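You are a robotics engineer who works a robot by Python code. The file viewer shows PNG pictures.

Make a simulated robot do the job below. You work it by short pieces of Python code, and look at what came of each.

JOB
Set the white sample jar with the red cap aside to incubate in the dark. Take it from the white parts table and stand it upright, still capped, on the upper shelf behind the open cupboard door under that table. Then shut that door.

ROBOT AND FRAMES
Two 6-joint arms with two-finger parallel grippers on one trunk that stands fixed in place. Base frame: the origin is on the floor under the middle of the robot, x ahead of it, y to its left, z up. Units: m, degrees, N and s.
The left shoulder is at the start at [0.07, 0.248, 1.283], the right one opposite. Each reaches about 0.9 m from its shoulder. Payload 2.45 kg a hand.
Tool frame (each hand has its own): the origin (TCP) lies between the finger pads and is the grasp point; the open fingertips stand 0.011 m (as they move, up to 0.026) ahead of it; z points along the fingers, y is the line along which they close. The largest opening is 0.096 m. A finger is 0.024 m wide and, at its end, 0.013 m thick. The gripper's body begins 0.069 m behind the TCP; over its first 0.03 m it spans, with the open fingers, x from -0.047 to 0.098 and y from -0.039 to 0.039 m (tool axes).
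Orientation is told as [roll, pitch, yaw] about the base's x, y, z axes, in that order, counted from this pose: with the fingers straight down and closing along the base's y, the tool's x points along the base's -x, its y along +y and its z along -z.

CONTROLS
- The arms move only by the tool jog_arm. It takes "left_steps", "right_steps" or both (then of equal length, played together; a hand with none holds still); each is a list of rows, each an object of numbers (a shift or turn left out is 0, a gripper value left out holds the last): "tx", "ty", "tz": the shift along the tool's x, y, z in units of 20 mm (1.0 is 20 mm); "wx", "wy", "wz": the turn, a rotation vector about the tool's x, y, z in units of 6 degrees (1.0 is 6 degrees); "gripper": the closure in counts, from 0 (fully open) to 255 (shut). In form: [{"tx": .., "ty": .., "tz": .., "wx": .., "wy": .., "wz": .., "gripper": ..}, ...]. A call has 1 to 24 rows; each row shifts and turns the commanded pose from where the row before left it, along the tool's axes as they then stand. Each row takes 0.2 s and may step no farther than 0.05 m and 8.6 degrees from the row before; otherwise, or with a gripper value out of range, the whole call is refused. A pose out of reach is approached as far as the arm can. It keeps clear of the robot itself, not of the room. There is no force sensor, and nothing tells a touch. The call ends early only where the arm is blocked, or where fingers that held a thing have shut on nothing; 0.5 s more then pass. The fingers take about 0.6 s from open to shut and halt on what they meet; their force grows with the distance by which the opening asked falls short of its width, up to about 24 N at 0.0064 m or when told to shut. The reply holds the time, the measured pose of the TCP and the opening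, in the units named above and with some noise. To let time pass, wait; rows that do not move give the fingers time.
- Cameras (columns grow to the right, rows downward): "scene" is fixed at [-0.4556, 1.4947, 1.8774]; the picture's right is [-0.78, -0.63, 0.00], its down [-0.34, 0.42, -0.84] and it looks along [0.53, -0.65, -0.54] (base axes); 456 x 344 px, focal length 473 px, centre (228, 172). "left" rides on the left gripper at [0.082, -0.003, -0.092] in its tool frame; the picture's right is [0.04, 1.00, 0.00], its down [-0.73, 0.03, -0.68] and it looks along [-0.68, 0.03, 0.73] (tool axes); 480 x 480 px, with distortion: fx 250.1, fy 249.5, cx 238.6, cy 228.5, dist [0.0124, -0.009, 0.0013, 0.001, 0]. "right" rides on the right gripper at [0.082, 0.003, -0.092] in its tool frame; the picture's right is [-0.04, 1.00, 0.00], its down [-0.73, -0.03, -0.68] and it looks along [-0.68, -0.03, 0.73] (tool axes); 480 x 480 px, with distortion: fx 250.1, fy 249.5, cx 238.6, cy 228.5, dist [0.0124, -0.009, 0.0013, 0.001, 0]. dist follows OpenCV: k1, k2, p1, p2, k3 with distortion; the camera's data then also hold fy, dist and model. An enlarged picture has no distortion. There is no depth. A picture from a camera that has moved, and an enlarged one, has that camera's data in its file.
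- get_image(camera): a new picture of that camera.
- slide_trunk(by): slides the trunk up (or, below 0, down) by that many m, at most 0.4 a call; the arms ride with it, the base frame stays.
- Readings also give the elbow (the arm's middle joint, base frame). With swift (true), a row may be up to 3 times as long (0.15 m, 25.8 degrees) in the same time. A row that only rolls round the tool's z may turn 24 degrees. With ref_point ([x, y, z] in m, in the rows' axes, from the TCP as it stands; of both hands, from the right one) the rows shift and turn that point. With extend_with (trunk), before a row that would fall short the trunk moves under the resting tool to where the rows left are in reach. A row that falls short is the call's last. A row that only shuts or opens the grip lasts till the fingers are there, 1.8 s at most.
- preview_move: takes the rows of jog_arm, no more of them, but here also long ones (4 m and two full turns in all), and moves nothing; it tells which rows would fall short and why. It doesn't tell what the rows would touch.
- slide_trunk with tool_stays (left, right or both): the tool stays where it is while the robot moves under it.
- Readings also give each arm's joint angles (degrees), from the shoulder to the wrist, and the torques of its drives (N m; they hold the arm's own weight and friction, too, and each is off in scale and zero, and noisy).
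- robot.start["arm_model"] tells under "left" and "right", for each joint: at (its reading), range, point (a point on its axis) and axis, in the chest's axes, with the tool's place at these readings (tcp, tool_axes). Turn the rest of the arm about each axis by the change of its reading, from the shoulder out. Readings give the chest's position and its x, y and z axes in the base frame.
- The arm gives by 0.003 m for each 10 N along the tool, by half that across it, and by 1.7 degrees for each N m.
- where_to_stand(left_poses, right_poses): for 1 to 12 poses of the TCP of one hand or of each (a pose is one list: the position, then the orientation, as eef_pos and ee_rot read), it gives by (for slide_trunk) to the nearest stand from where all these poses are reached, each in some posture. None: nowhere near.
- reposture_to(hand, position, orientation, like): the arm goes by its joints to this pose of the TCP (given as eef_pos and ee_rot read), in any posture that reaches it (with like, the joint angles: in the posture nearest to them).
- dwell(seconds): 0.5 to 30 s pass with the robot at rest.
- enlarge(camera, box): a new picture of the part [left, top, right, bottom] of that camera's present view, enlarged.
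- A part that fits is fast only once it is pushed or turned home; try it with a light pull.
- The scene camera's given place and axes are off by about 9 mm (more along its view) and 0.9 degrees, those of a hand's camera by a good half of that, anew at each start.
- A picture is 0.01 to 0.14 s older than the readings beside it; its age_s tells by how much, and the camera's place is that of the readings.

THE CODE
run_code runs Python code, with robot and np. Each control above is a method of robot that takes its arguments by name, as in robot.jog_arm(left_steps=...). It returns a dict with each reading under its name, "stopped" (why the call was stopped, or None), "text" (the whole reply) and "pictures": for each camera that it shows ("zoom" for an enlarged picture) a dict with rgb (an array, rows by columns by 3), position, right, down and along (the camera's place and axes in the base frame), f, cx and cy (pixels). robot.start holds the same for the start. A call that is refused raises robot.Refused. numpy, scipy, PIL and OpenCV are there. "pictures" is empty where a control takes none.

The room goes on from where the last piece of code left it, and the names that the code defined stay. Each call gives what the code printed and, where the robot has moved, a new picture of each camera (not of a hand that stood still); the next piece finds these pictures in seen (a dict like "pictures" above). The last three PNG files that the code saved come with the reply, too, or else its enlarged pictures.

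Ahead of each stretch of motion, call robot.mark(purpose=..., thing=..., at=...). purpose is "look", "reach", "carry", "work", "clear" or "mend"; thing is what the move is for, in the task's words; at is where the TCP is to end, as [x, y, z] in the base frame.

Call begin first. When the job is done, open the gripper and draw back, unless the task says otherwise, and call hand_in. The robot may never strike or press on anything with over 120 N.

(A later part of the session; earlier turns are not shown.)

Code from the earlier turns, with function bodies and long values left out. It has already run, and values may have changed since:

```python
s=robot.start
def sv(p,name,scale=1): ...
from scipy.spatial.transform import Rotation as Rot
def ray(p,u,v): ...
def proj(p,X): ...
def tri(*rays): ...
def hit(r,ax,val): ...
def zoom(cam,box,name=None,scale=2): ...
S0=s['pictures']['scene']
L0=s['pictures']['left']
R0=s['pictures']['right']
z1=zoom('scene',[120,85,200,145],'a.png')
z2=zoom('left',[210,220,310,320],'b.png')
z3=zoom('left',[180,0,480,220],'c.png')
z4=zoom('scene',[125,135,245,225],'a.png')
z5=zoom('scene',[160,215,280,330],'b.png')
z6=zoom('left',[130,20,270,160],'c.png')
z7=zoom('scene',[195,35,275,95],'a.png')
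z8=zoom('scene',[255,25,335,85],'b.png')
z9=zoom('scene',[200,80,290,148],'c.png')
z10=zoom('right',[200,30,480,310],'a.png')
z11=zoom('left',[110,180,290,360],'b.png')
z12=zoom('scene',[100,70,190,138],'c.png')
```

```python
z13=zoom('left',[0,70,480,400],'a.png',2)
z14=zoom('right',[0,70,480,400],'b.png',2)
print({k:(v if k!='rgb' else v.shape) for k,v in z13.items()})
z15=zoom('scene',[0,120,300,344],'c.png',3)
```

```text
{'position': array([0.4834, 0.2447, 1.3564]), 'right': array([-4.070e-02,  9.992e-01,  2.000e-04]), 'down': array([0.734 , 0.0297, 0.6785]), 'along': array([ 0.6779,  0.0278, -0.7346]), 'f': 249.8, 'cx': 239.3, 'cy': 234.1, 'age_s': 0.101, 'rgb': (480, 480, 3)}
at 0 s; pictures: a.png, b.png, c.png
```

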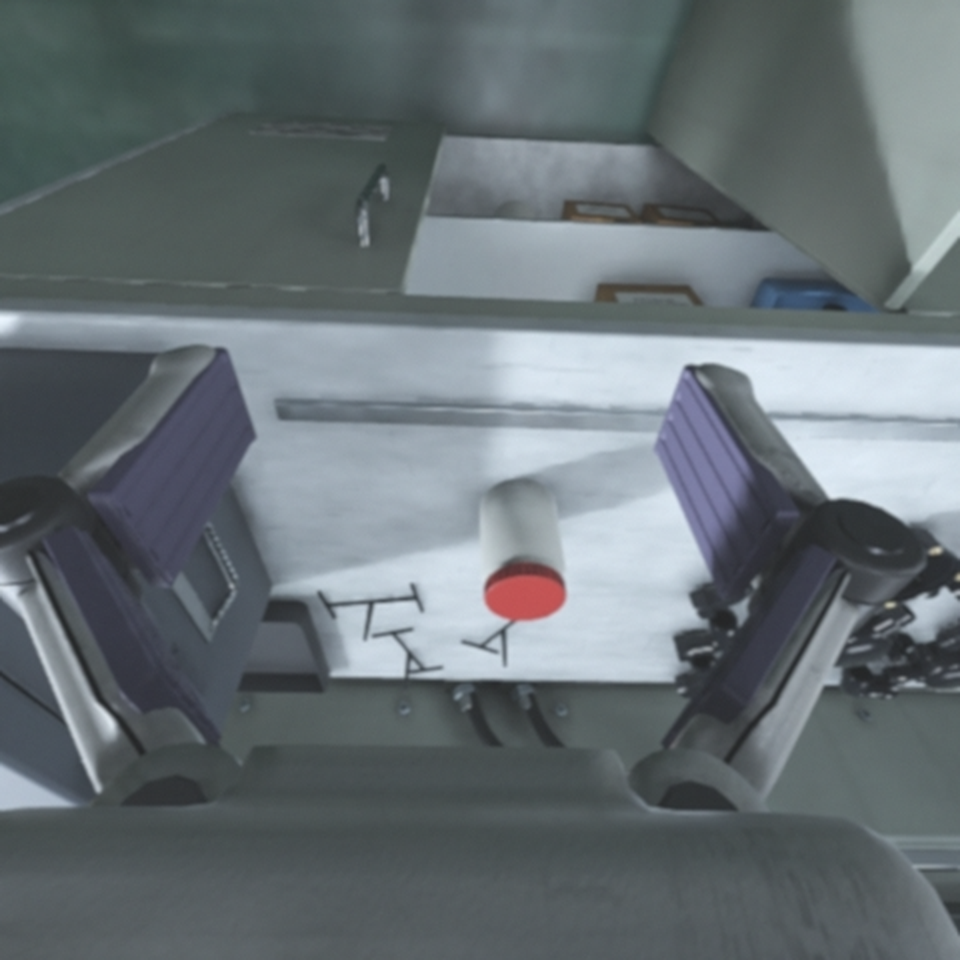

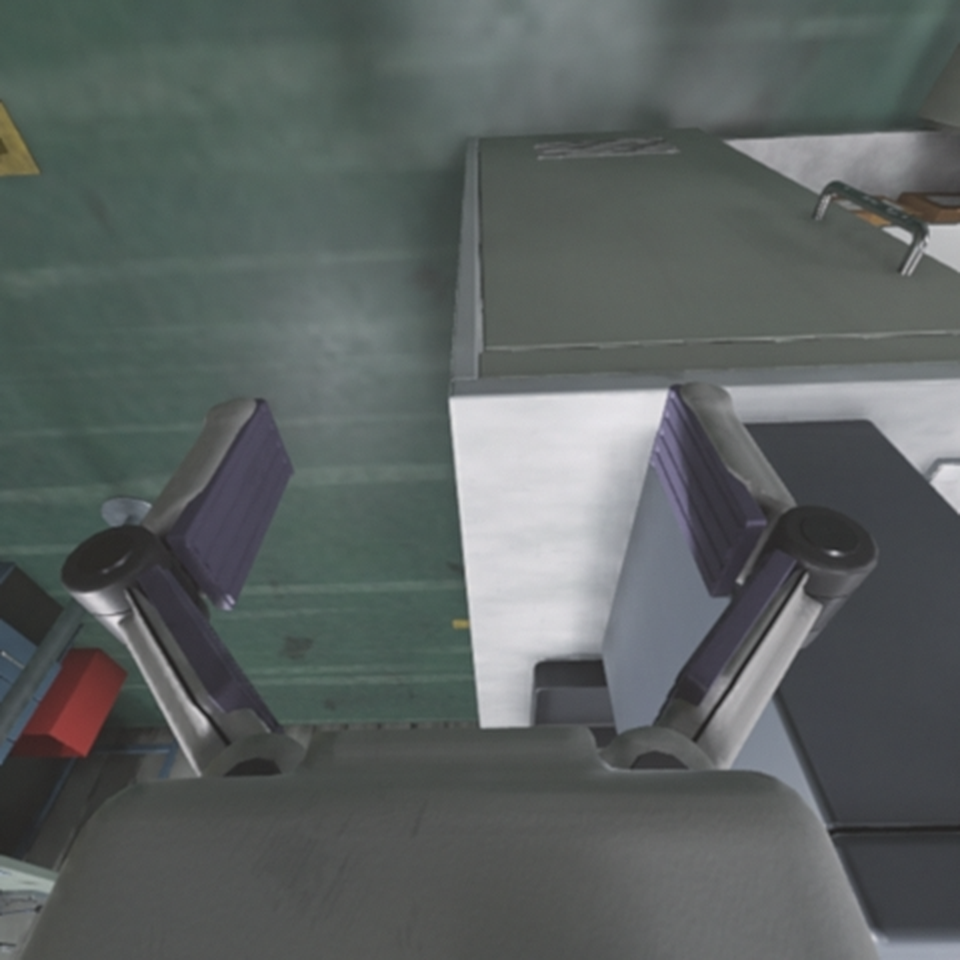

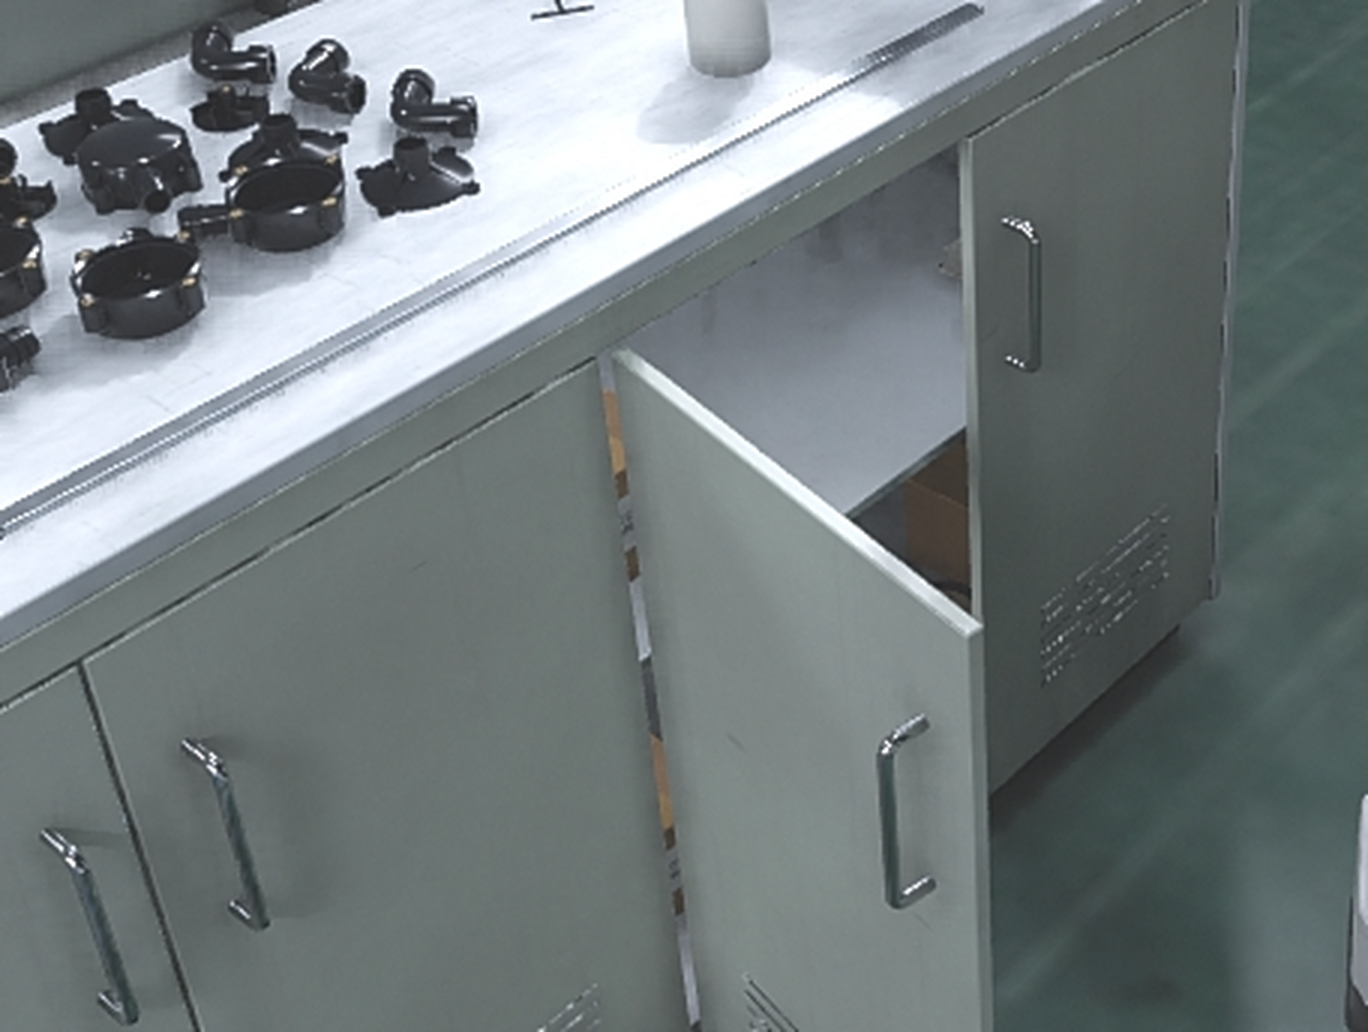

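```python
from scipy.optimize import least_squares
def Rtool(rpy): return Rot.from_euler('xyz',rpy,degrees=True).as_matrix()@np.diag([-1.,1,-1])
def rpy_of(R): return Rot.from_matrix(R@np.diag([-1.,1,-1])).as_euler('xyz',degrees=True)
for z in (z1,z4,z5,z7,z8,z9,z12,z15,S0): z['cam']='scene'
for z in (z2,z3,z6,z11,z13,L0): z['cam']='left'
for z in (z10,z14,R0): z['cam']='right'
def corr(p,c):
    q=dict(p);A=np.array([p['right'],p['down'],p['along']]).T
    q['position']=p['position']+A@c[:3]
    A2=A@Rot.from_rotvec(c[3:6]).as_matrix()
    q['right'],q['down'],q['along']=A2.T
    return q
F={'cap':[(z1,435,237),(z2,500,707)],
'htop':[(z4,724,238),(z6,354,664),(z10,861,349)],
'hbot':[(z4,728,469),(z6,428,511),(z10,712,255)],
'dtop':[(z4,668,103),(z6,480,822)],
'hinge':[(z4,83,456),(z3,848,556)],
'tcorner':[(z9,763,192),(z10,87,563)],
'tbox':[(z9,331,380),(z10,802,600)],
'rul1':[(z9,160,397),(z11,140,87)],'rul2':[(z9,130,386),(z11,153,130)],
't1':[(z12,318,215),(z11,491,848)],'t2':[(z12,198,346),(z11,757,789)],'t3':[(z12,580,258),(z11,382,719)],
'e1':[(z12,719,331),(z11,260,589)],'e2':[(z12,609,307),(z11,303,660)],'e3':[(z12,476,312),(z11,402,708)],'e4':[(z12,410,364),(z11,511,690)],
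'e5':[(z12,184,332),(z11,590,792)],'e6':[(z12,256,395),(z11,642,722)],'e7':[(z12,121,414),(z11,739,751)],'e8':[(z12,457,400),(z11,536,643)],
'bolt':[(z12,427,68),(z11,59,893)],
'dbot':[(z6,630,249),(z10,510,101)],
'v1':[(z5,507,219),(z6,423,303),(z10,478,141)],'v2':[(z5,675,76),(z10,236,152)],
'dtr':[(z9,724,338),(z10,146,478)]}
# pad corners: hand, sx, sy, back, pic,u,v
PADS=[('left',1,-1,0,z13,225,349),('left',-1,-1,0,z13,256,437),('left',1,1,0,z13,687,366),('left',-1,1,0,z13,655,446),
('right',1,-1,0,z14,264,400),('right',-1,-1,0,z14,294,471),('right',1,1,0,z14,673,386),('right',-1,1,0,z14,650,464),
('left',1,-1,0,z7,468,536),('left',-1,-1,0,z7,411,520),('right',1,-1,0,z8,566,470),('right',-1,-1,0,z8,512,458),
('left',1,-1,1,z13,103,499),('left',-1,-1,1,z13,168,586),('left',1,1,1,z13,779,516),('left',-1,1,1,z13,724,598),
('right',-1,-1,1,z14,229,607),('right',1,1,1,z14,747,523),('right',-1,1,1,z14,712,595),
('left',1,-1,1,z7,472,406),('left',-1,-1,1,z7,414,391),('right',1,-1,1,z8,576,361),('right',-1,-1,1,z8,522,348)]
cams=['scene','left','right']
def BA(F,extra=None,verbose=True):
    names=list(F)
    x0=np.concatenate([np.zeros(18),[.0112,.011,-.027]]+[tri(*[ray(p,u/2,v/2) for p,u,v in F[n]])[0] for n in names])
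    def res(x,show=False):
        C={c:x[6*i:6*i+6] for i,c in enumerate(cams)};w,zt,zb=x[18:21]
        P={n:x[21+3*i:24+3*i] for i,n in enumerate(names)}
        r=[];cache={}
        def cp(p):
            if id(p) not in cache: cache[id(p)]=corr(p,C[p['cam']])
            return cache[id(p)]
        for n in names:
            for p,u,v in F[n]:
                e=(proj(cp(p),P[n])*2-[u,v]);sig=np.hypot(1.5,0.001*2*p['f']/np.linalg.norm(P[n]-p['position']))
                r+=list(e/sig)
                if show and np.abs(e/sig).max()>1.5: print('  res',n,p['cam'],e.round(1))
        for h,sx,sy,b,p,u,v in PADS:
            X=np.array(s[h+'_eef_pos'])+Rtool(s[h+'_ee_rot'])@[sx*w,sy*.048,zb if b else zt]
            e=(proj(cp(p),X)*2-[u,v]);r+=list(e/4)
            if show and np.abs(e).max()>6: print('  pad',h,sx,sy,b,p['cam'],e.round(1))
        for c,k in zip(cams,(1,.6,.6)):
            r+=list(C[c]/(k*np.array([.009,.009,.02,.016,.016,.016])))
        r+=[(w-.0112)/.001,(zt-.011)/.001]
        ez=[P['e%d'%i][2] for i in range(1,9)];r+=list((ez-np.mean(ez))/.001)
        r+=list((P['htop']-P['hbot'])[:2]/.001)+list((P['dtop']-P['dbot'])[:2]/.002)
        r+=[(P['dtop'][2]-P['dtr'][2])/.002,(P['v1'][2]-P['v2'][2])/.002,(P['tcorner'][2]-P['tbox'][2])/.002,(np.mean(ez)-.003-P['tbox'][2])/.002]
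        if extra: r+=extra(P,C)
        return np.array(r)
    o=least_squares(res,x0,loss='soft_l1',x_scale=.01)
    x=o.x;res(x,True)
    C={c:x[6*i:6*i+6] for i,c in enumerate(cams)};P={n:x[21+3*i:24+3*i] for i,n in enumerate(names)}
    if verbose:
        print('cost',o.cost,x[18:21])
        for c in C: print(c,C[c][:3].round(4),np.degrees(C[c][3:]).round(2))
        for n in P: print(n,P[n].round(4))
    return C,P
C,P=BA(F)
```

```text
pad right -1 1 0 right [ 4.2 -7.4]
  pad left 1 -1 1 left [ 7.5 -0. ]
cost 16.36865373886696 [ 0.01126086  0.01104901 -0.03150287]
scene [-0.0091 -0.0086 -0.0133] [0.66 0.33 0.51]
left [0.005  0.005  0.0182] [0.06 0.06 0.17]
right [ 0.0019 -0.0014  0.0066] [ 0.   -0.09  0.32]
cap [0.868  0.3055 1.1089]
htop [0.6818 0.1426 0.8158]
hbot [0.6817 0.1428 0.6537]
dtop [0.6804 0.192  0.9274]
hinge [0.6781 0.6237 0.9276]
tcorner [ 0.6777 -0.2689  0.9953]
tbox [0.7084 0.0216 0.9965]
rul1 [0.7475 0.0909 1.0039]
rul2 [0.7638 0.0914 1.0045]
t1 [1.1811 0.179  1.0511]
t2 [1.112  0.3089 1.0508]
t3 [1.0518 0.1388 1.0507]
e1 [1.0307 0.077  0.9992]
e2 [1.0918 0.0874 0.999 ]
e3 [1.1358 0.1306 0.9992]
e4 [1.1177 0.1877 0.9986]
e5 [1.2279 0.2266 0.9984]
e6 [1.147  0.254  0.9988]
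e7 [1.177  0.3063 0.999 ]
e8 [1.0721 0.2017 0.9988]
bolt [ 1.4813 -0.152   0.9556]
dbot [0.6806 0.1912 0.0821]
v1 [0.6785 0.0925 0.2897]
v2 [ 0.6772 -0.1479  0.2906]
dtr [ 0.6797 -0.2449  0.9275]
at 0 s; pictures: none, as the robot has not moved
```

```python
def cr(p,u,v,k=2): return ray(corr(p,C[p['cam']]),u/k,v/k)
def cpj(p,X): return proj(corr(p,C[p['cam']]),X)
def plane(p,a,b,k=2):
    o,d1=cr(p,*a,k);_,d2=cr(p,*b,k);n=np.cross(d1,d2);n/=np.linalg.norm(n);return n,n@o
def line_at_y(pl1,pl2,y):
    A=np.array([pl1[0],pl2[0],[0,1,0]]);return np.linalg.solve(A,[pl1[1],pl2[1],y])
pa=plane(z4,(512,686),(660,579));pb=plane(z3,(104,411),(657,435));pb2=plane(z6,(563,568),(958,584))
for y in (.2,.3,.4): print('shelf edge',line_at_y(pa,pb,y).round(4),line_at_y(pa,pb2,y).round(4))
zs=line_at_y(pa,pb,.25)[2]
print('box',hit(cr(z3,377,518),2,zs),hit(cr(z3,523,521),2,zs))
print('blue',hit(cr(z3,640,511),2,zs),hit(cr(z3,755,514),2,zs))
print('visible limit',hit(cr(z3,70,534),2,zs),hit(cr(z3,370,548),2,zs))
print('thing right',hit(cr(z4,617,318),2,zs),hit(cr(z4,652,336),2,zs))
print('scene vis',[hit(cr(z4,*q),2,zs).round(3) for q in [(100,432),(290,318),(460,210),(610,128),(645,150),(400,686),(250,570)]])
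print('apron bottom',[hit(cr(z4,*q),0,.682).round(3) for q in [(100,432),(290,318),(610,128)]])
print('door tip outer, inner',hit(cr(z5,411,252),2,.9275),hit(cr(z5,429,241),2,.9275))
print('door hinge end outer, inner',hit(cr(z4,71,459),2,.9275),hit(cr(z4,93,448),2,.9275))
print('next door corner',hit(cr(z4,48,473),2,.9275))
print('closed door back corner',hit(cr(z4,649,104),1,.192))
print('handle bases',hit(cr(z5,353,364),2,.8158),hit(cr(z5,363,575),2,.6537))
print('handle closed bar',tri(cr(z4,775,262),cr(z6,347,512),cr(z10,890,272)))
print('cap',[hit(cr(z2,*q),2,1.1085).round(4) for q in [(302,716),(698,694),(500,598),(500,816)]])
print('base',[hit(cr(z2,*q),2,.996).round(4) for q in [(455,124)]],[hit(cr(z1,*q),2,.996).round(4) for q in [(455,568)]])
c=P['cap']
for p,q in [(z2,(284,300)),(z2,(288,560)),(z2,(648,270)),(z2,(692,550)),(z1,(335,325)),(z1,(355,510)),(z1,(549,320)),(z1,(561,505))]:
    o,d=cr(p,*q);n=np.cross(d,[0,0,1]);n/=np.linalg.norm(n);t=((c-o)[:2]@d[:2])/(d[:2]@d[:2]);print('r',round((o-c)@n,4),'z',(o+t*d)[2].round(3))
```

```text
shelf edge [0.7263 0.2    0.5596] [0.7268 0.2    0.5591]
shelf edge [0.7264 0.3    0.5601] [0.7265 0.3    0.56  ]
shelf edge [0.7265 0.4    0.5605] [0.7261 0.4    0.5609]
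box [0.81553274 0.45576709 0.55985123] [0.81299781 0.60322683 0.55985123]
blue [0.79853878 0.71671017 0.55985123] [0.79714303 0.83318052 0.55985123]
visible limit [0.84373357 0.14732835 0.55985123] [0.84691054 0.45485313 0.55985123]
thing right [ 0.94328961 -0.05388123  0.55985123] [ 0.90945272 -0.05130938  0.55985123]
scene vis [array([1.12 , 0.262, 0.56 ]), array([1.121, 0.086, 0.56 ]), array([ 1.128, -0.094,  0.56 ]), array([ 1.121, -0.252,  0.56 ]), array([ 1.079, -0.243,  0.56 ]), array([0.779, 0.334, 0.56 ]), array([0.932, 0.308, 0.56 ])]
apron bottom [array([0.682, 0.608, 0.931]), array([0.682, 0.482, 0.931]), array([0.682, 0.238, 0.932])]
door tip outer, inner [0.25015403 0.704553   0.9275    ] [0.24827395 0.69275597 0.9275    ]
door hinge end outer, inner [0.67957045 0.6290039  0.9275    ] [0.67825859 0.61638225 0.9275    ]
next door corner [0.67937919 0.64345504 0.9275    ]
closed door back corner [0.69394513 0.192      0.92208759]
handle bases [0.29950034 0.69765306 0.8158    ] [0.29928138 0.69742818 0.6537    ]
handle closed bar (array([0.64370434, 0.14230198, 0.81139201]), [0.0026, 0.003, 0.002])
cap [array([0.8716, 0.2705, 1.1085]), array([0.8622, 0.3399, 1.1085]), array([0.8349, 0.3021, 1.1085]), array([0.904 , 0.3092, 1.1085])]
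base [array([0.8322, 0.3009, 0.996 ])] [array([0.845 , 0.3314, 0.996 ])]
r 0.0377 z 1.011
r 0.0374 z 1.076
r -0.0378 z 1.01
r -0.0377 z 1.08
r -0.0382 z 1.079
r -0.0378 z 1.005
r 0.0374 z 1.075
r 0.0365 z 1.001
at 0 s; pictures: none, as the robot has not moved
```

```python
from scipy.spatial.transform import Slerp
from scipy.interpolate import CubicSpline, PchipInterpolator
AM=s['arm_model']['left']
def fk(q,chest_z=1.2827):
    R=np.eye(3);t=np.zeros(3);pts=[]
    for i in range(7):
        p=np.array(AM['point'][i]);a=np.array(AM['axis'][i]);pts.append(R@p+t)
        if np.linalg.norm(a)<.5: continue
        Ri=Rot.from_rotvec(a/np.linalg.norm(a)*np.radians(q[i]-AM['at'][i])).as_matrix()
        t=t+R@(p-Ri@p);R=R@Ri
    A=np.array(s['chest axes']).T;c=np.array([.0053,.0003,chest_z])
    return c+A@(R@AM['tcp']+t),A@R@np.array(AM['tool_axes']).T,[c+A@p for p in pts]
idx=[0,1,3,4,5,6];rng=np.array(AM['range'])[idx]
def ik(p,R,q0,chest_z=1.2827):
    def full(x): q=np.zeros(7);q[idx]=x;return q
    def r(x):
        pp,RR,_=fk(full(x),chest_z);return np.r_[pp-p,.2*Rot.from_matrix(RR@R.T).as_rotvec()]
    o=least_squares(r,np.clip(np.array(q0)[idx],rng[:,0]+.01,rng[:,1]-.01),bounds=(rng[:,0],rng[:,1]))
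    return full(o.x),np.linalg.norm(o.fun)
def pose(r): return np.array(r['left_eef_pos']),Rtool(r['left_ee_rot'])
def rows_from(p0,R0_,poses,grips=None):
    rows=[];p,R=p0,R0_
    for i,(pn,Rn) in enumerate(poses):
        t=R.T@(pn-p)/.02;w=np.degrees(Rot.from_matrix(R.T@Rn).as_rotvec())/6
        d=dict(zip(('tx','ty','tz','wx','wy','wz'),map(float,np.r_[t,w])))
        if grips is not None and grips[i] is not None: d['gripper']=float(grips[i])
        rows.append(d);p,R=pn,Rn
    return rows
def bez(ctrl,n,ease=True):
    ctrl=np.array(ctrl,float);ts=np.linspace(0,1,400)
    from math import comb
    m=len(ctrl)-1
    B=sum(comb(m,i)*(ts**i*(1-ts)**(m-i))[:,None]*ctrl[i] for i in range(m+1))
    L=np.r_[0,np.cumsum(np.linalg.norm(np.diff(B,axis=0),axis=1))]
    u=np.arange(1,n+1)/n
    if ease: u=.35*u+.65*(3*u**2-2*u**3)
    return np.array([np.interp(u*L[-1],L,B[:,k]) for k in range(3)]).T,u
def slerp(Ra,Rb,u): return Slerp([0,1],Rot.from_matrix([Ra,Rb]))(np.clip(u,0,1)).as_matrix()
def show(r):
    print({k:r[k] for k in ('stopped','time','left_eef_pos','left_ee_rot','left_width','left_joint angles','left_joint torques','left_elbow','chest position','right_eef_pos')})
RG=Rtool([0,-48,0]);print(RG.round(2))
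q=s['left_joint angles']
for p,cz in [([.79,.3055,1.125],1.2827),([.869,.3055,1.061],1.2827),([.59,.31,1.09],1.2827),([.59,.31,.69],.8827),([.83,.31,.625],.8827)]:
    q,e=ik(np.array(p),RG,q,cz);print(p,q.round(1),round(e,4),fk(q,cz)[2][3].round(3),fk(q,cz)[2][5].round(3))
H=np.array([.680,.630])
def door_axes(a):
    a=np.radians(a);u=np.array([-np.sin(a),-np.cos(a),0]);n=np.array([-np.cos(a),np.sin(a),0]);return u,n
for cz in (.8827,1.2):
  for r_ in (.25,.33):
    print('cz',cz,'r',r_)
    q=np.array([150,40,0,70,0,-60,0.])
    for a in (100,80,60,45,30,15,0):
        u,n=door_axes(a);R=slerp(Rtool([0,-45,0]),Rtool([-12,-12,-15]),a/100)
        p=np.r_[H,.88]+r_*u+.015*n-.02*R[:,2]
        q,e=ik(p,R,q,cz);print(a,p.round(3),q.round(0),round(e,4),fk(q,cz)[2][3].round(2),R[:,2].round(2))
```

```text
[[-0.67  0.    0.74]
 [ 0.    1.    0.  ]
 [-0.74  0.   -0.67]]
[0.79, 0.3055, 1.125] [123.8   7.1   0.   79.5 -25.8   4.   18.9] 0.0 [0.397 0.295 1.465] [0.636 0.306 1.263]
[0.869, 0.3055, 1.061] [ 104.4    5.4    0.    48.1 -160.5    9.   156.2] 0.0 [0.44  0.284 1.346] [0.715 0.306 1.199]
[0.59, 0.31, 1.09] [ 137.9    9.2    0.   123.1 -164.   -30.3  157.2] 0.0317 [0.342 0.309 1.537] [0.453 0.286 1.246]
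[0.59, 0.31, 0.69] [ 137.9    9.2    0.   123.1 -164.   -30.3  157.2] 0.0317 [0.342 0.309 1.137] [0.453 0.286 0.846]
[0.83, 0.31, 0.625] [ 106.9    5.2    0.    60.9 -164.    -0.8  159.5] 0.0112 [0.437 0.282 0.962] [0.682 0.299 0.768]
cz 0.8827 r 0.25
100 [0.434 0.693 0.899] [166.  60.   0.  56. -40. -94. -44.] 0.0 [0.15 0.57 1.06] [ 0.14 -0.25 -0.96]
80 [0.426 0.606 0.899] [170.  57.   0.  71. -39. -88. -31.] 0.0443 [0.14 0.56 1.08] [ 0.27 -0.22 -0.94]
60 [0.448 0.521 0.898] [170.  50.   0.  87. -36. -72. -17.] 0.0622 [0.14 0.54 1.12] [ 0.4  -0.17 -0.9 ]
45 [0.483 0.467 0.897] [170.  43.   0.  98. -37. -54.  -6.] 0.0523 [0.15 0.51 1.15] [ 0.48 -0.14 -0.86]
30 [0.531 0.423 0.896] [170.  38.   0. 108. -43. -35.   8.] 0.0245 [0.15 0.48 1.17] [ 0.57 -0.09 -0.82]
15 [0.588 0.393 0.895] [166.  31.   0. 110. -49. -21.  20.] 0.0 [0.18 0.44 1.19] [ 0.64 -0.05 -0.77]
0 [0.651 0.38  0.894] [158.  23.   0. 103. -46. -12.  24.] 0.0 [0.23 0.39 1.19] [ 0.71  0.   -0.71]
cz 0.8827 r 0.33
100 [0.355 0.707 0.899] [ 170.   64.    0.   50.  -46. -106.  -49.] 0.0321 [0.13 0.59 1.04] [ 0.14 -0.25 -0.96]
80 [0.347 0.592 0.899] [ 170.   58.    0.   68.  -38. -101.  -33.] 0.099 [0.14 0.57 1.07] [ 0.27 -0.22 -0.94]
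60 [0.379 0.481 0.898] [170.  46.   0.  93. -34. -77. -13.] 0.1125 [0.15 0.52 1.13] [ 0.4  -0.17 -0.9 ]
45 [0.426 0.41  0.897] [170.  35.   0. 108. -33. -53.  -0.] 0.0897 [0.15 0.46 1.18] [ 0.48 -0.14 -0.86]
30 [0.491 0.354 0.896] [170.  26.   0. 117. -37. -28.  13.] 0.0463 [0.16 0.41 1.21] [ 0.57 -0.09 -0.82]
15 [0.567 0.316 0.895] [168.  18.   0. 118. -42. -12.  25.] 0.0 [0.18 0.36 1.23] [ 0.64 -0.05 -0.77]
0 [0.651 0.3   0.894] [157.   9.   0. 106. -32.  -7.  23.] 0.0 [0.24 0.31 1.21] [ 0.71  0.   -0.71]
cz 1.2 r 0.25
100 [0.434 0.693 0.899] [134.  71.   0.  67. -33. -56. -55.] 0.0 [0.18 0.6  1.26] [ 0.14 -0.25 -0.96]
80 [0.426 0.606 0.899] [161.  90.   0.  90. -74. -60. -20.] 0.0184 [0.1  0.62 1.19] [ 0.27 -0.22 -0.94]
60 [0.448 0.521 0.898] [160.  90.   0. 109. -94. -48.   8.] 0.0146 [0.1  0.62 1.19] [ 0.4  -0.17 -0.9 ]
45 [0.483 0.467 0.897] [ 170.  106.    0.  117. -115.  -58.   21.] 0.007 [0.08 0.61 1.09] [ 0.48 -0.14 -0.86]
30 [0.531 0.423 0.896] [ 170.  114.    0.  121. -129.  -53.   26.] 0.0453 [0.07 0.59 1.04] [ 0.57 -0.09 -0.82]
15 [0.588 0.393 0.895] [ 170.  124.    0.  121. -142.  -46.   27.] 0.089 [0.06 0.56 0.99] [ 0.64 -0.05 -0.77]
0 [0.651 0.38  0.894] [ 170.  132.    0.  118. -152.  -38.   26.] 0.1358 [0.06 0.53 0.95] [ 0.71  0.   -0.71]
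cz 1.2 r 0.33
100 [0.355 0.707 0.899] [159.  90.   0.  66. -63. -75. -48.] 0.0238 [0.1  0.62 1.19] [ 0.14 -0.25 -0.96]
80 [0.347 0.592 0.899] [159.  90.   0.  90. -73. -68. -21.] 0.0731 [0.1  0.62 1.19] [ 0.27 -0.22 -0.94]
60 [0.379 0.481 0.898] [ 158.   90.    0.  123. -107.  -56.   27.] 0.0518 [0.1  0.62 1.19] [ 0.4  -0.17 -0.9 ]
45 [0.426 0.41  0.897] [ 159.   98.    0.  132. -126.  -53.   41.] 0.0 [0.08 0.62 1.14] [ 0.48 -0.14 -0.86]
30 [0.491 0.354 0.896] [ 170.  126.    0.  132. -140.  -65.   30.] 0.0418 [0.06 0.55 0.98] [ 0.57 -0.09 -0.82]
15 [0.567 0.316 0.895] [ 170.  143.    0.  129. -155.  -56.   21.] 0.0959 [0.05 0.47 0.9 ] [ 0.64 -0.05 -0.77]
0 [0.651 0.3   0.894] [ 170.  147.    0.  123. -158.  -42.   18.] 0.1548 [0.05 0.45 0.88] [ 0.71  0.   -0.71]
at 0 s; pictures: none, as the robot has not moved
```

```python
def ikp(p,pitch,q0,cz=1.2827,q5=0.):
    # free yaw, forearm roll fixed
    ii=[0,1,3,5,6]
    def full(x): q=np.zeros(7);q[ii]=x[:5];q[4]=q5;return q
    def r(x):
        pp,RR,_=fk(full(x),cz);return np.r_[pp+OFF-p,.2*Rot.from_matrix(RR@Rtool([0,pitch,x[5]]).T).as_rotvec()]
    o=least_squares(r,np.r_[np.array(q0)[ii],0.])
    return full(o.x),o.x[5],np.linalg.norm(o.fun)
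OFF=np.array(s['left_eef_pos'])-fk(s['left_joint angles'])[0];print(OFF)
q=np.array(s['left_joint angles'])
for p,cz in [([.806,.30,1.118],1.2827),([.869,.3055,1.061],1.2827),([.84,.30,1.10],1.2827),([.7,.29,1.10],1.2827),([.59,.28,1.09],1.2827),([.59,.28,.69],.8827),([.7,.3,.66],.8827),([.83,.31,.65],.8827),([.83,.31,.625],.8827)]:
    q,y,e=ikp(np.array(p),-48,q,cz);print(p,q.round(1),round(y,1),round(e,4),fk(q,cz)[2][3].round(3))
J=np.array([.869,.3055,1.061])
q,yg,e=ikp(J,-48,q);RG=Rtool([0,-48,yg]);pre=J-.085*RG[:,2]
p0,R0t=pose(s)
pts,u=bez([p0,p0+[.09,.02,-.02],pre-.06*RG[:,2],pre],11)
q=np.array(s['left_joint angles']);poses=[]
for p,uu in zip(pts,u):
    q,y,e=ikp(p,-48*uu,q);poses.append((p,Rtool([0,-48*uu,y*min(1,uu*1.0)**2])))
q=np.array(s['left_joint angles'])
for p,R in poses:
    q,e=ik(p-OFF,R,q);print(p.round(3),rpy_of(R).round(1),q.round(1),round(e,4))
rows=rows_from(p0,R0t,poses,[0]*len(poses))
print(robot.preview_move(left_steps=rows)['text'])
```

```text
[ 4.48774235e-03 -5.01993058e-09 -2.11634459e-03]
[0.806, 0.3, 1.118] [121.9   5.5   0.   76.2   0.    2.4  -3.9] 2.1 0.0 [0.404 0.284 1.454]
[0.869, 0.3055, 1.061] [105.7   4.6   0.   50.7   0.   -7.   -1.7] 3.3 0.0 [0.439 0.279 1.355]
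[0.84, 0.3, 1.1] [115.2   4.8   0.   64.5   0.   -2.6  -2.7] 2.5 0.0 [0.422 0.28  1.414]
[0.7, 0.29, 1.1] [130.8   6.7   0.  103.9   0.   21.1  -5.9] 1.1 0.0 [0.373 0.292 1.503]
[0.59, 0.28, 1.09] [136.4   8.3   0.  127.    0.   38.6  -8.1] 0.3 0.0 [0.349 0.303 1.531]
[0.59, 0.28, 0.69] [136.4   8.3   0.  127.    0.   38.6  -8.1] 0.3 0.0 [0.349 0.303 1.131]
[0.7, 0.3, 0.66] [125.6   7.7   0.  102.5   0.   25.   -6. ] 2.2 0.0 [0.391 0.299 1.074]
[0.83, 0.31, 0.65] [111.    5.6   0.   65.9   0.    2.9  -2.7] 3.5 0.0 [0.43  0.285 0.988]
[0.83, 0.31, 0.625] [108.    5.5   0.   64.3   0.    4.4  -2.3] 3.7 0.0 [0.436 0.284 0.969]
[0.576 0.251 1.262] [-0.  -2.3 -0. ] [151.3   0.4   0.   90.9  -0.4 -58.2  -0. ] 0.0
[0.596 0.256 1.256] [ 0.  -5.8 -0.2] [149.8   1.1   0.   89.8  -1.  -54.3  -0.2] 0.0
[0.621 0.262 1.246] [  0.  -10.3  -0.6] [147.8   1.9   0.   88.7  -1.7 -48.8  -0.7] 0.0
[0.649 0.269 1.232] [ -0.  -15.5  -1. ] [145.3   2.9   0.   87.7  -2.4 -42.1  -1.4] 0.0
[0.678 0.276 1.215] [  0.  -21.1  -1.4] [142.2   3.9   0.   86.6  -2.7 -34.5  -2.4] 0.0
[0.706 0.283 1.196] [  0.  -26.9  -1.4] [138.7   4.9   0.   85.4  -2.6 -26.4  -3.5] 0.0
[0.734 0.289 1.177] [ -0.  -32.5  -1.1] [134.9   5.6   0.   83.9  -1.9 -18.5  -4.5] 0.0
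[0.759 0.295 1.158] [  0.  -37.7  -0.3] [131.    6.    0.   82.   -0.6 -11.2  -5.6] 0.0
[0.78  0.299 1.141] [  0.  -42.2   0.6] [127.2   6.    0.   79.8   1.4  -5.1  -7. ] 0.0
[0.796 0.301 1.127] [  0.  -45.7   1.5] [124.    5.9   0.   77.8  14.5  -0.5 -19.2] 0.0
[0.806 0.302 1.118] [  0.  -48.    2.1] [121.8   5.7   0.   76.2  -0.    2.4  -4. ] 0.0
every row is in reach
at 0 s; pictures: scene
```

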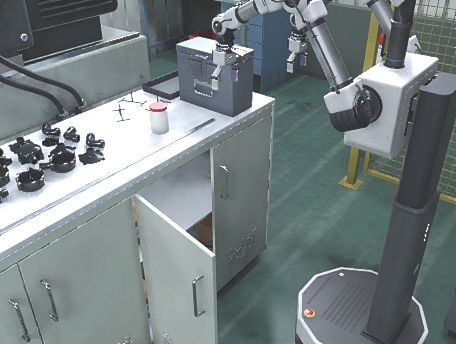

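```python
def toolhit(p,u,v,ax,val,h='left',st=s):
    o,d=cr(p,u,v);R=Rtool(st[h+'_ee_rot']);return hit((R.T@(o-st[h+'_eef_pos']),R.T@d),ax,val).round(4)
print('link inner end',toolhit(z13,219,738,0,-.0113),toolhit(z13,667,742,0,-.0113))
print('link near side',toolhit(z13,722,704,0,.0113),toolhit(z13,826,556,0,.0113),toolhit(z14,682,675,0,.0113,'right'),toolhit(z14,778,552,0,.0113,'right'))
print('knuckle',toolhit(z13,866,530,0,.016),toolhit(z14,824,534,0,.016,'right'),toolhit(z7,492,383,0,.016),toolhit(z7,249,494,0,.016))
print('base pivot',toolhit(z13,700,797,0,.012),toolhit(z13,167,795,0,.012))
print('scene link',toolhit(z7,424,328,0,.0113),toolhit(z7,393,343,0,-.0113),toolhit(z7,421,376,0,-.0113),toolhit(z7,470,389,0,.0113),toolhit(z7,305,396,0,.0113),toolhit(z7,268,475,0,.0113))
```

```text
link inner end [-0.0113 -0.031  -0.055 ] [-0.0113  0.0318 -0.0548]
link near side [ 0.0113  0.0298 -0.0587] [ 0.0113  0.0515 -0.0387] [ 0.0113  0.0298 -0.0571] [ 0.0113  0.0507 -0.0376]
knuckle [ 0.016   0.0548 -0.0379] [ 0.016   0.0557 -0.038 ] [ 0.016  -0.0535 -0.0387] [ 0.016   0.0673 -0.0377]
base pivot [ 0.012   0.0244 -0.0673] [ 0.012  -0.0236 -0.0676]
scene link [ 0.0113 -0.0245 -0.0636] [-0.0113 -0.0374 -0.0504] [-0.0113 -0.0518 -0.0356] [ 0.0113 -0.0481 -0.0372] [ 0.0113  0.0343 -0.0581] [ 0.0113  0.0525 -0.0383]
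at 0 s; pictures: none, as the robot has not moved
```

```python
PIT=-43
J=np.array([.869,.3055,1.067])
q,yg,e=ikp(J,PIT,s['left_joint angles']);RG=Rtool([0,PIT,yg]);pre=J-.085*RG[:,2]
p0,R0t=pose(s)
pts,u=bez([p0,p0+[.09,.02,-.02],pre-.06*RG[:,2],pre],11)
q=np.array(s['left_joint angles']);poses=[]
for p,uu in zip(pts,u):
    q,y,e=ikp(p,PIT*uu,q);poses.append((p,Rtool([0,PIT*uu,y*uu**2])))
q=np.array(s['left_joint angles'])
for p,R in poses:
    q,e=ik(p-OFF,R,q);print(p.round(3),rpy_of(R).round(1),q.round(1),round(e,4))
rows=rows_from(p0,R0t,poses,[0]*len(poses))
robot.mark(purpose='reach',thing='white sample jar with the red cap',at=list(map(float,J)))
r=robot.jog_arm(left_steps=rows);show(r);cmd=poses[-1];print(cmd[0],rpy_of(cmd[1]))
r1=r
y1=zoom('left',[110,110,370,370],'a.png');y1['cam']='left'
y2=zoom('scene',[125,70,225,145],'b.png');y2['cam']='scene'
```

```text
[0.576 0.251 1.263] [-0. -2. -0.] [151.2   0.4   0.   90.7  -0.4 -58.5  -0. ] 0.0
[0.596 0.256 1.257] [ 0.  -5.2 -0.2] [149.6   1.1   0.   89.1  -1.  -55.2  -0.3] 0.0
[0.621 0.262 1.248] [ 0.  -9.2 -0.6] [147.4   1.9   0.   87.4  -1.7 -50.8  -0.8] 0.0
[0.65  0.269 1.235] [  0.  -13.9  -1.1] [144.6   2.8   0.   85.5  -2.2 -45.3  -1.7] 0.0
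[0.68  0.276 1.221] [  0.  -18.9  -1.5] [141.5   3.8   0.   83.5  -2.4 -39.1  -2.7] 0.0
[0.71  0.283 1.204] [ -0.  -24.1  -1.7] [137.9   4.7   0.   81.3  -2.2 -32.6  -3.9] 0.0
[0.738 0.29  1.187] [ -0.  -29.1  -1.4] [134.2   5.4   0.   78.9  -1.6 -26.1  -4.9] 0.0
[0.764 0.295 1.169] [ -0.  -33.8  -0.7] [130.4   5.8   0.   76.5  -0.7 -20.1  -5.7] 0.0
[0.785 0.299 1.153] [  0.  -37.8   0.1] [ 1.268e+02  5.900e+00  0.000e+00  7.400e+01  1.000e-01 -1.490e+01
 -5.900e+00] 0.0
[0.801 0.301 1.139] [ -0. -41.   1.] [123.8   5.8   0.   72.    0.4 -10.8  -5.3] 0.0
[0.811 0.302 1.129] [  0.  -43.    1.6] [121.8   5.6   0.   70.6   0.   -8.1  -4.3] 0.0
{'stopped': None, 'time': 3.5, 'left_eef_pos': [0.8107, 0.303, 1.1301], 'left_ee_rot': [-0.2, -43.0, 1.5], 'left_width': 0.096, 'left_joint angles': [122.2, 5.7, 0.0, 71.1, 0.9, -7.8, -5.5], 'left_joint torques': [22.66, -1.28, 0.58, -7.42, -0.09, 1.08, 0.16], 'left_elbow': [0.406, 0.2873, 1.4563], 'chest position': [0.005, 0.001, 1.2835], 'right_eef_pos': [0.5617, -0.2477, 1.1886]}
[0.81111793 0.30231087 1.12916506] [  0.         -43.           1.60891783]
at 4 s; pictures: scene, left, a.png, b.png
```

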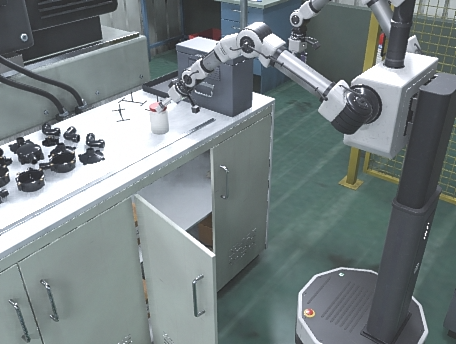

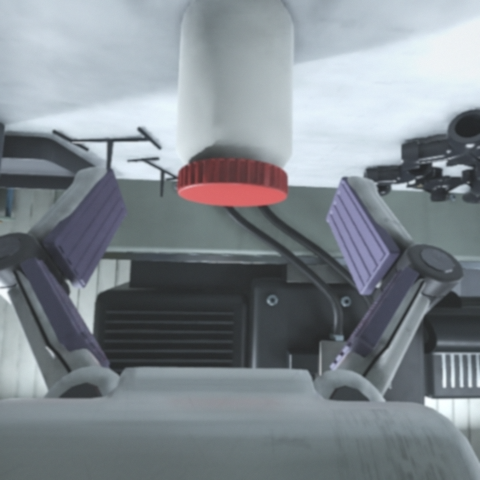

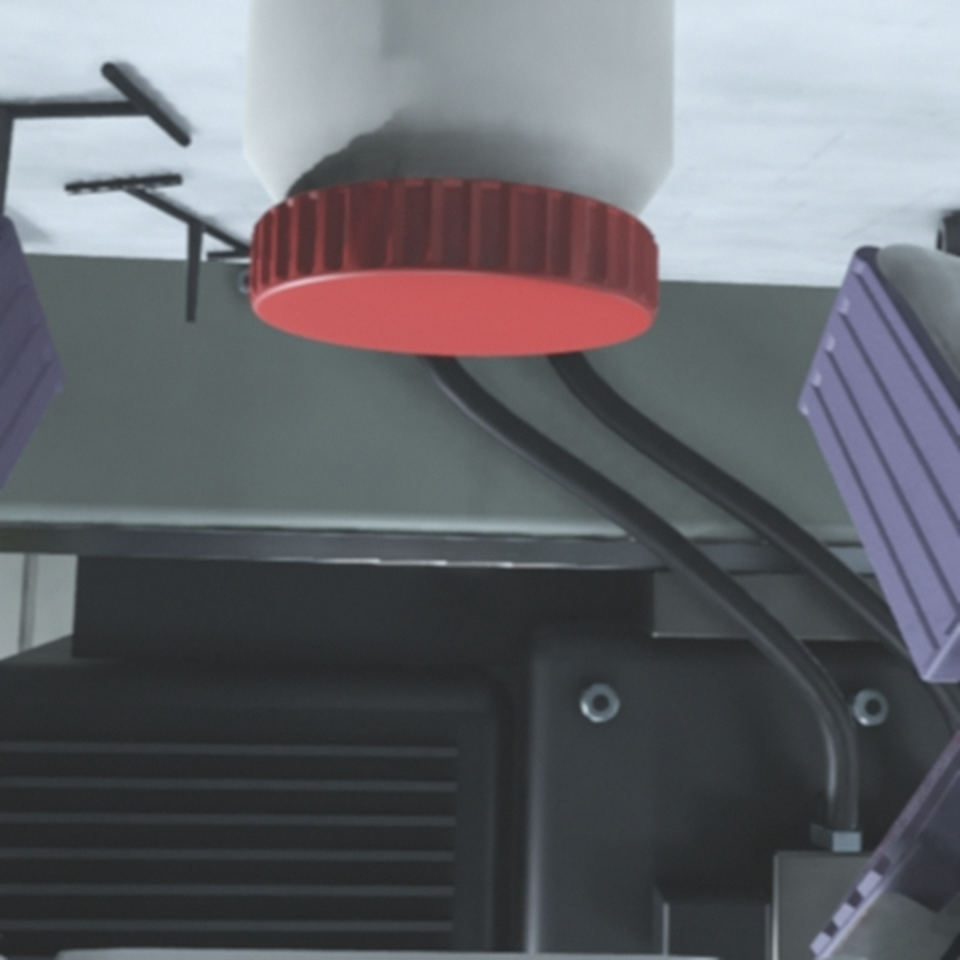

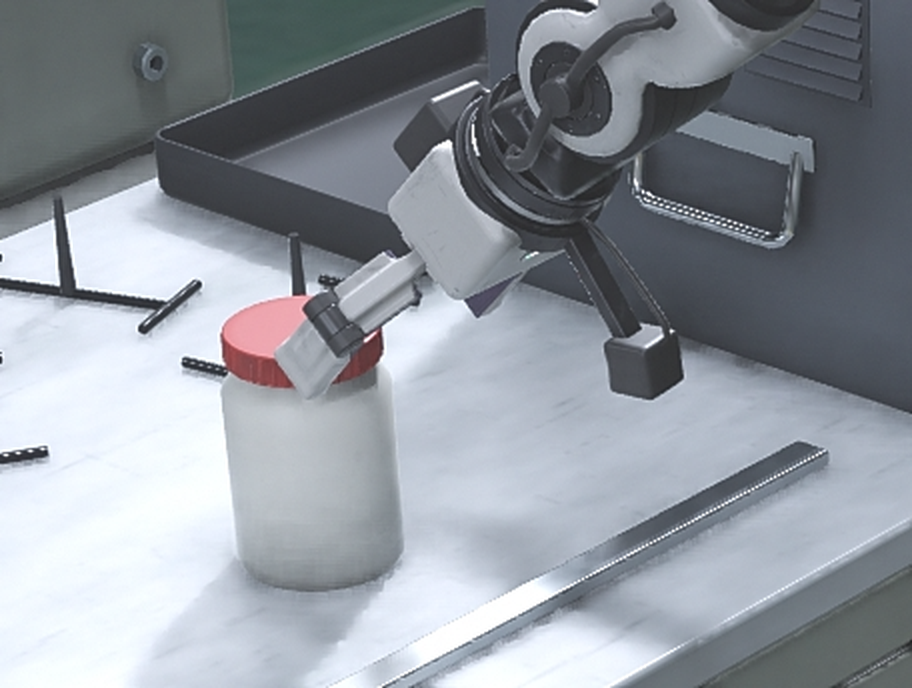

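```python
def circ(c,r,z,n=360):
    a=np.linspace(0,2*np.pi,n);return np.c_[c[0]+r*np.cos(a),c[1]+r*np.sin(a),np.full(n,z)]
obs=[(y1,(252,657,270,356)),(z2,(302,698,598,816)),(z1,(334,535,197,278))]
def rs(x):
    o=[]
    for p,b in obs:
        pc=corr(p,C[p['cam']]);uv=np.array([2*proj(pc,X) for X in circ(x,x[3],x[2],120)])
        sc=np.linalg.norm(x[:3]-pc['position'])/(2*p['f'])*1000
        o+=list((np.array([uv[:,0].min(),uv[:,0].max(),uv[:,1].min(),uv[:,1].max()])-b)*sc*(3 if p is y1 else 1))
    return o
o=least_squares(rs,[.869,.3055,1.1085,.035],x_scale=.001,diff_step=1e-4);print(o.x.round(4),np.round(o.fun,1))
c=o.x[:3]
for p,q in [(y1,(246,150)),(y1,(674,160)),(y1,(251,5)),(y1,(676,5))]:
    o_,d=cr(p,*q);n=np.cross(d,[0,0,1]);n/=np.linalg.norm(n);t=((c-o_)[:2]@d[:2])/(d[:2]@d[:2]);print('r',round((o_-c)@n,4),'z',(o_+t*d)[2].round(3))
print(2*cpj(y1,P['t1']),(191,321),2*cpj(y1,P['e8']),(187,143),2*cpj(y1,P['e3']),(66,188))
```

```text
[0.8666 0.3068 1.1116 0.0347] [-0.6 -0.2 -0.5 -0.9  1.8  1.8  1.   1.3  0.9 -0.3 -0.8 -1. ]
r 0.0366 z 1.085
r -0.0374 z 1.085
r 0.0369 z 1.06
r -0.0375 z 1.058
[188.4413843  319.12317735] (191, 321) [183.18225241 136.68322684] (187, 143) [ 63.50873126 185.25554558] (66, 188)
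at 4 s; pictures: none, as the robot has not moved
```

```python
J=np.array([.8675,.3063,1.067])
q,yg,e=ikp(J,PIT,r['left_joint angles']);RG=Rtool([0,PIT,yg])
pts,u=bez([cmd[0],J],5)
poses=[(p,R) for p,R in zip(pts,slerp(cmd[1],RG,u))]
rows=rows_from(*cmd,poses)+[{},{'gripper':255}]
r=robot.jog_arm(left_steps=rows);show(r);cmd=poses[-1];print(cmd[0],rpy_of(cmd[1]))
r2=r
y3=zoom('scene',[125,70,225,145],'b.png');y3['cam']='scene'
```

```text
{'stopped': None, 'time': 6.0, 'left_eef_pos': [0.8663, 0.3052, 1.0688], 'left_ee_rot': [0.2, -43.3, 3.3], 'left_width': 0.0749, 'left_joint angles': [106.1, 4.5, 0.0, 47.2, -0.9, -15.5, -0.9], 'left_joint torques': [24.38, -0.16, -0.17, -6.6, 0.16, 0.66, -0.01], 'left_elbow': [0.433, 0.2775, 1.3588], 'chest position': [0.0049, 0.0009, 1.2835], 'right_eef_pos': [0.5618, -0.2478, 1.1885]}
[0.8675 0.3063 1.067 ] [-1.98784668e-16 -4.30000000e+01  3.17887916e+00]
at 6 s; pictures: scene, left, b.png
```

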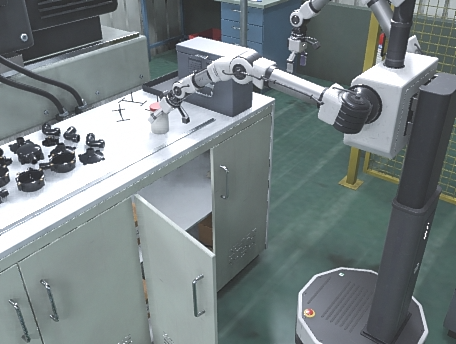

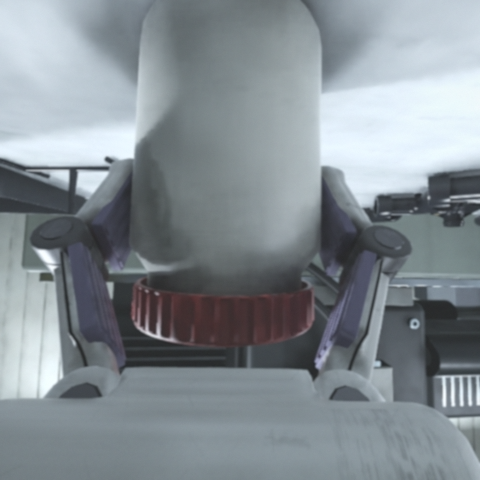

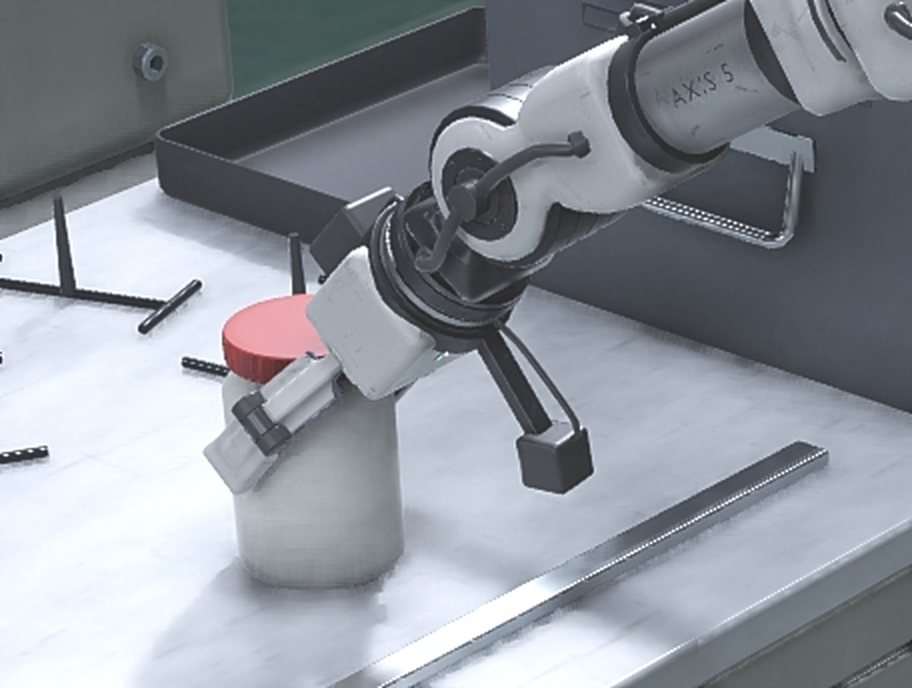

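```python
def planar(pts,q,cz,pit=PIT,verbose=True):
    out=[]
    for p in pts:
        q,y,e=ikp(p,pit,q,cz);out.append((p,Rtool([0,pit,y])))
        if verbose: print(p.round(3),round(y,1),q.round(1),round(e,4))
    return out
np.set_printoptions(suppress=True,linewidth=160)
B=np.array([.598,.300,1.098])
pts,u=bez([J,J+[0,0,.06],[.78,.304,1.125],[.66,.30,1.115],B],12)
poses=planar(pts,r['left_joint angles'],1.2835)
rows=rows_from(*cmd,poses)
pv=robot.preview_move(left_steps=rows)['text'];print(pv)
Lg=seen['left']
if 'every row' in pv:
    robot.mark(purpose='carry',thing='white sample jar with the red cap',at=[.83,.31,.632])
    r=robot.jog_arm(left_steps=rows);show(r);cmd=poses[-1];print(cmd[0],rpy_of(cmd[1]))
    y4=zoom('scene',[180,70,300,160],'b.png');y4['cam']='scene'
```

```text
[0.866 0.306 1.079] 3.0 [107.    4.7   0.   47.5   0.  -16.5  -2. ] 0.0
[0.856 0.306 1.096] 2.7 [110.8   4.9   0.   52.7   0.  -15.   -2.6] 0.0
[0.835 0.305 1.108] 2.3 [115.8   5.3   0.   61.7   0.  -11.1  -3.4] 0.0
[0.808 0.305 1.115] 1.8 [120.8   5.9   0.   71.6   0.   -6.1  -4.4] 0.0
[0.777 0.304 1.117] 1.3 [125.1   6.6   0.   81.1   0.   -1.   -5.5] 0.0
[0.744 0.303 1.117] 0.8 [128.9   7.4   0.   90.    0.    4.2  -6.8] 0.0
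[0.712 0.302 1.116] 0.2 [132.    8.4   0.   98.1   0.    9.1  -8.3] 0.0
[0.681 0.301 1.113] -0.4 [134.6   9.6   0.  105.3   0.   13.7  -9.8] 0.0
[0.653 0.301 1.109] -1.0 [136.5  10.8   0.  111.5   0.   18.  -11.5] 0.0
[0.629 0.3   1.105] -1.5 [137.8  12.1   0.  116.6   0.   21.6 -13.2] 0.0
[0.61  0.3   1.101] -1.9 [138.6  13.3   0.  120.3   0.   24.6 -14.6] 0.0
[0.598 0.3   1.098] -2.2 [138.9  14.1   0.  122.7   0.   26.6 -15.6] 0.0
every row is in reach
{'stopped': None, 'time': 8.9, 'left_eef_pos': [0.5959, 0.2992, 1.0983], 'left_ee_rot': [-0.1, -43.3, -2.1], 'left_width': 0.0749, 'left_joint angles': [139.1, 14.1, 0.0, 123.2, -0.3, 27.4, -15.3], 'left_joint torques': [17.26, -3.15, 0.52, -4.51, -0.15, 1.48, 0.08], 'left_elbow': [0.3316, 0.3414, 1.5369], 'chest position': [0.0052, 0.0012, 1.2822], 'right_eef_pos': [0.5633, -0.2474, 1.1901]}
[0.598 0.3   1.098] [  0.        -43.         -2.1877233]
at 9 s; pictures: scene, left, b.png
```

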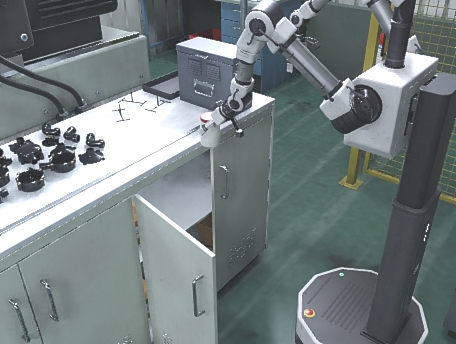

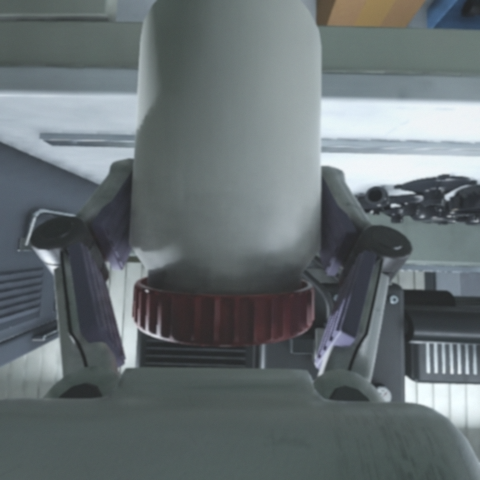

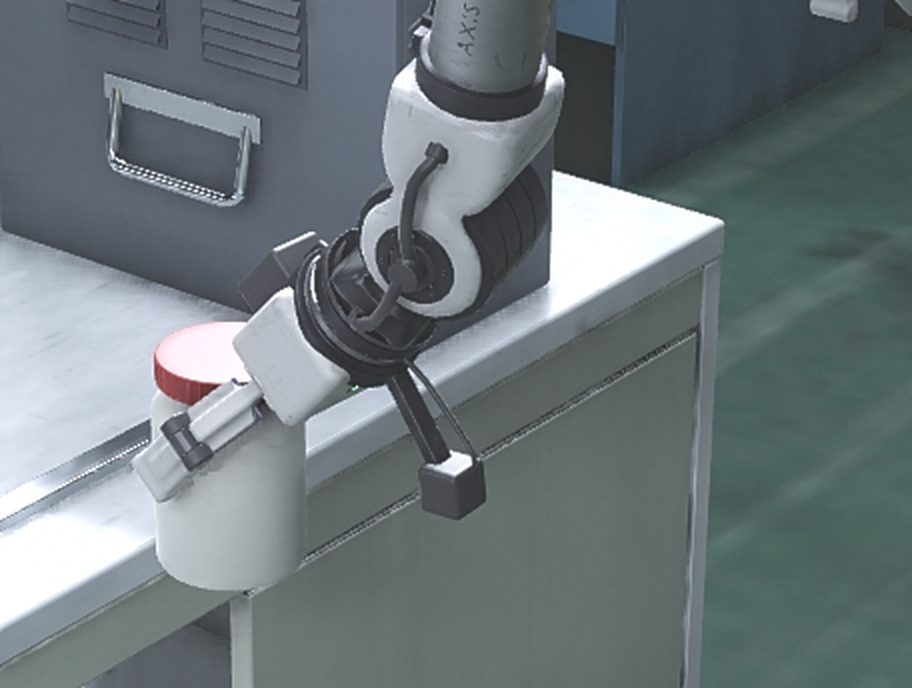

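```python
r=robot.slide_trunk(by=-0.4);show(r)
r3=r
y5=zoom('left',[0,0,480,480],'a.png');y5['cam']='left'
y6=zoom('scene',[130,120,310,256],'b.png');y6['cam']='scene'
```

```text
{'stopped': None, 'time': 14.3, 'left_eef_pos': [0.5954, 0.2992, 0.6989], 'left_ee_rot': [0.0, -43.3, -2.2], 'left_width': 0.0749, 'left_joint angles': [139.1, 14.0, 0.0, 123.0, -0.3, 27.3, -15.2], 'left_joint torques': [17.52, -1.81, 0.57, -4.56, -0.24, 1.64, 0.08], 'left_elbow': [0.3298, 0.3365, 1.1395], 'chest position': [0.0028, 0.0002, 0.8845], 'right_eef_pos': [0.5628, -0.2474, 0.7901]}
at 14 s; pictures: scene, right, left, a.png, b.png
```

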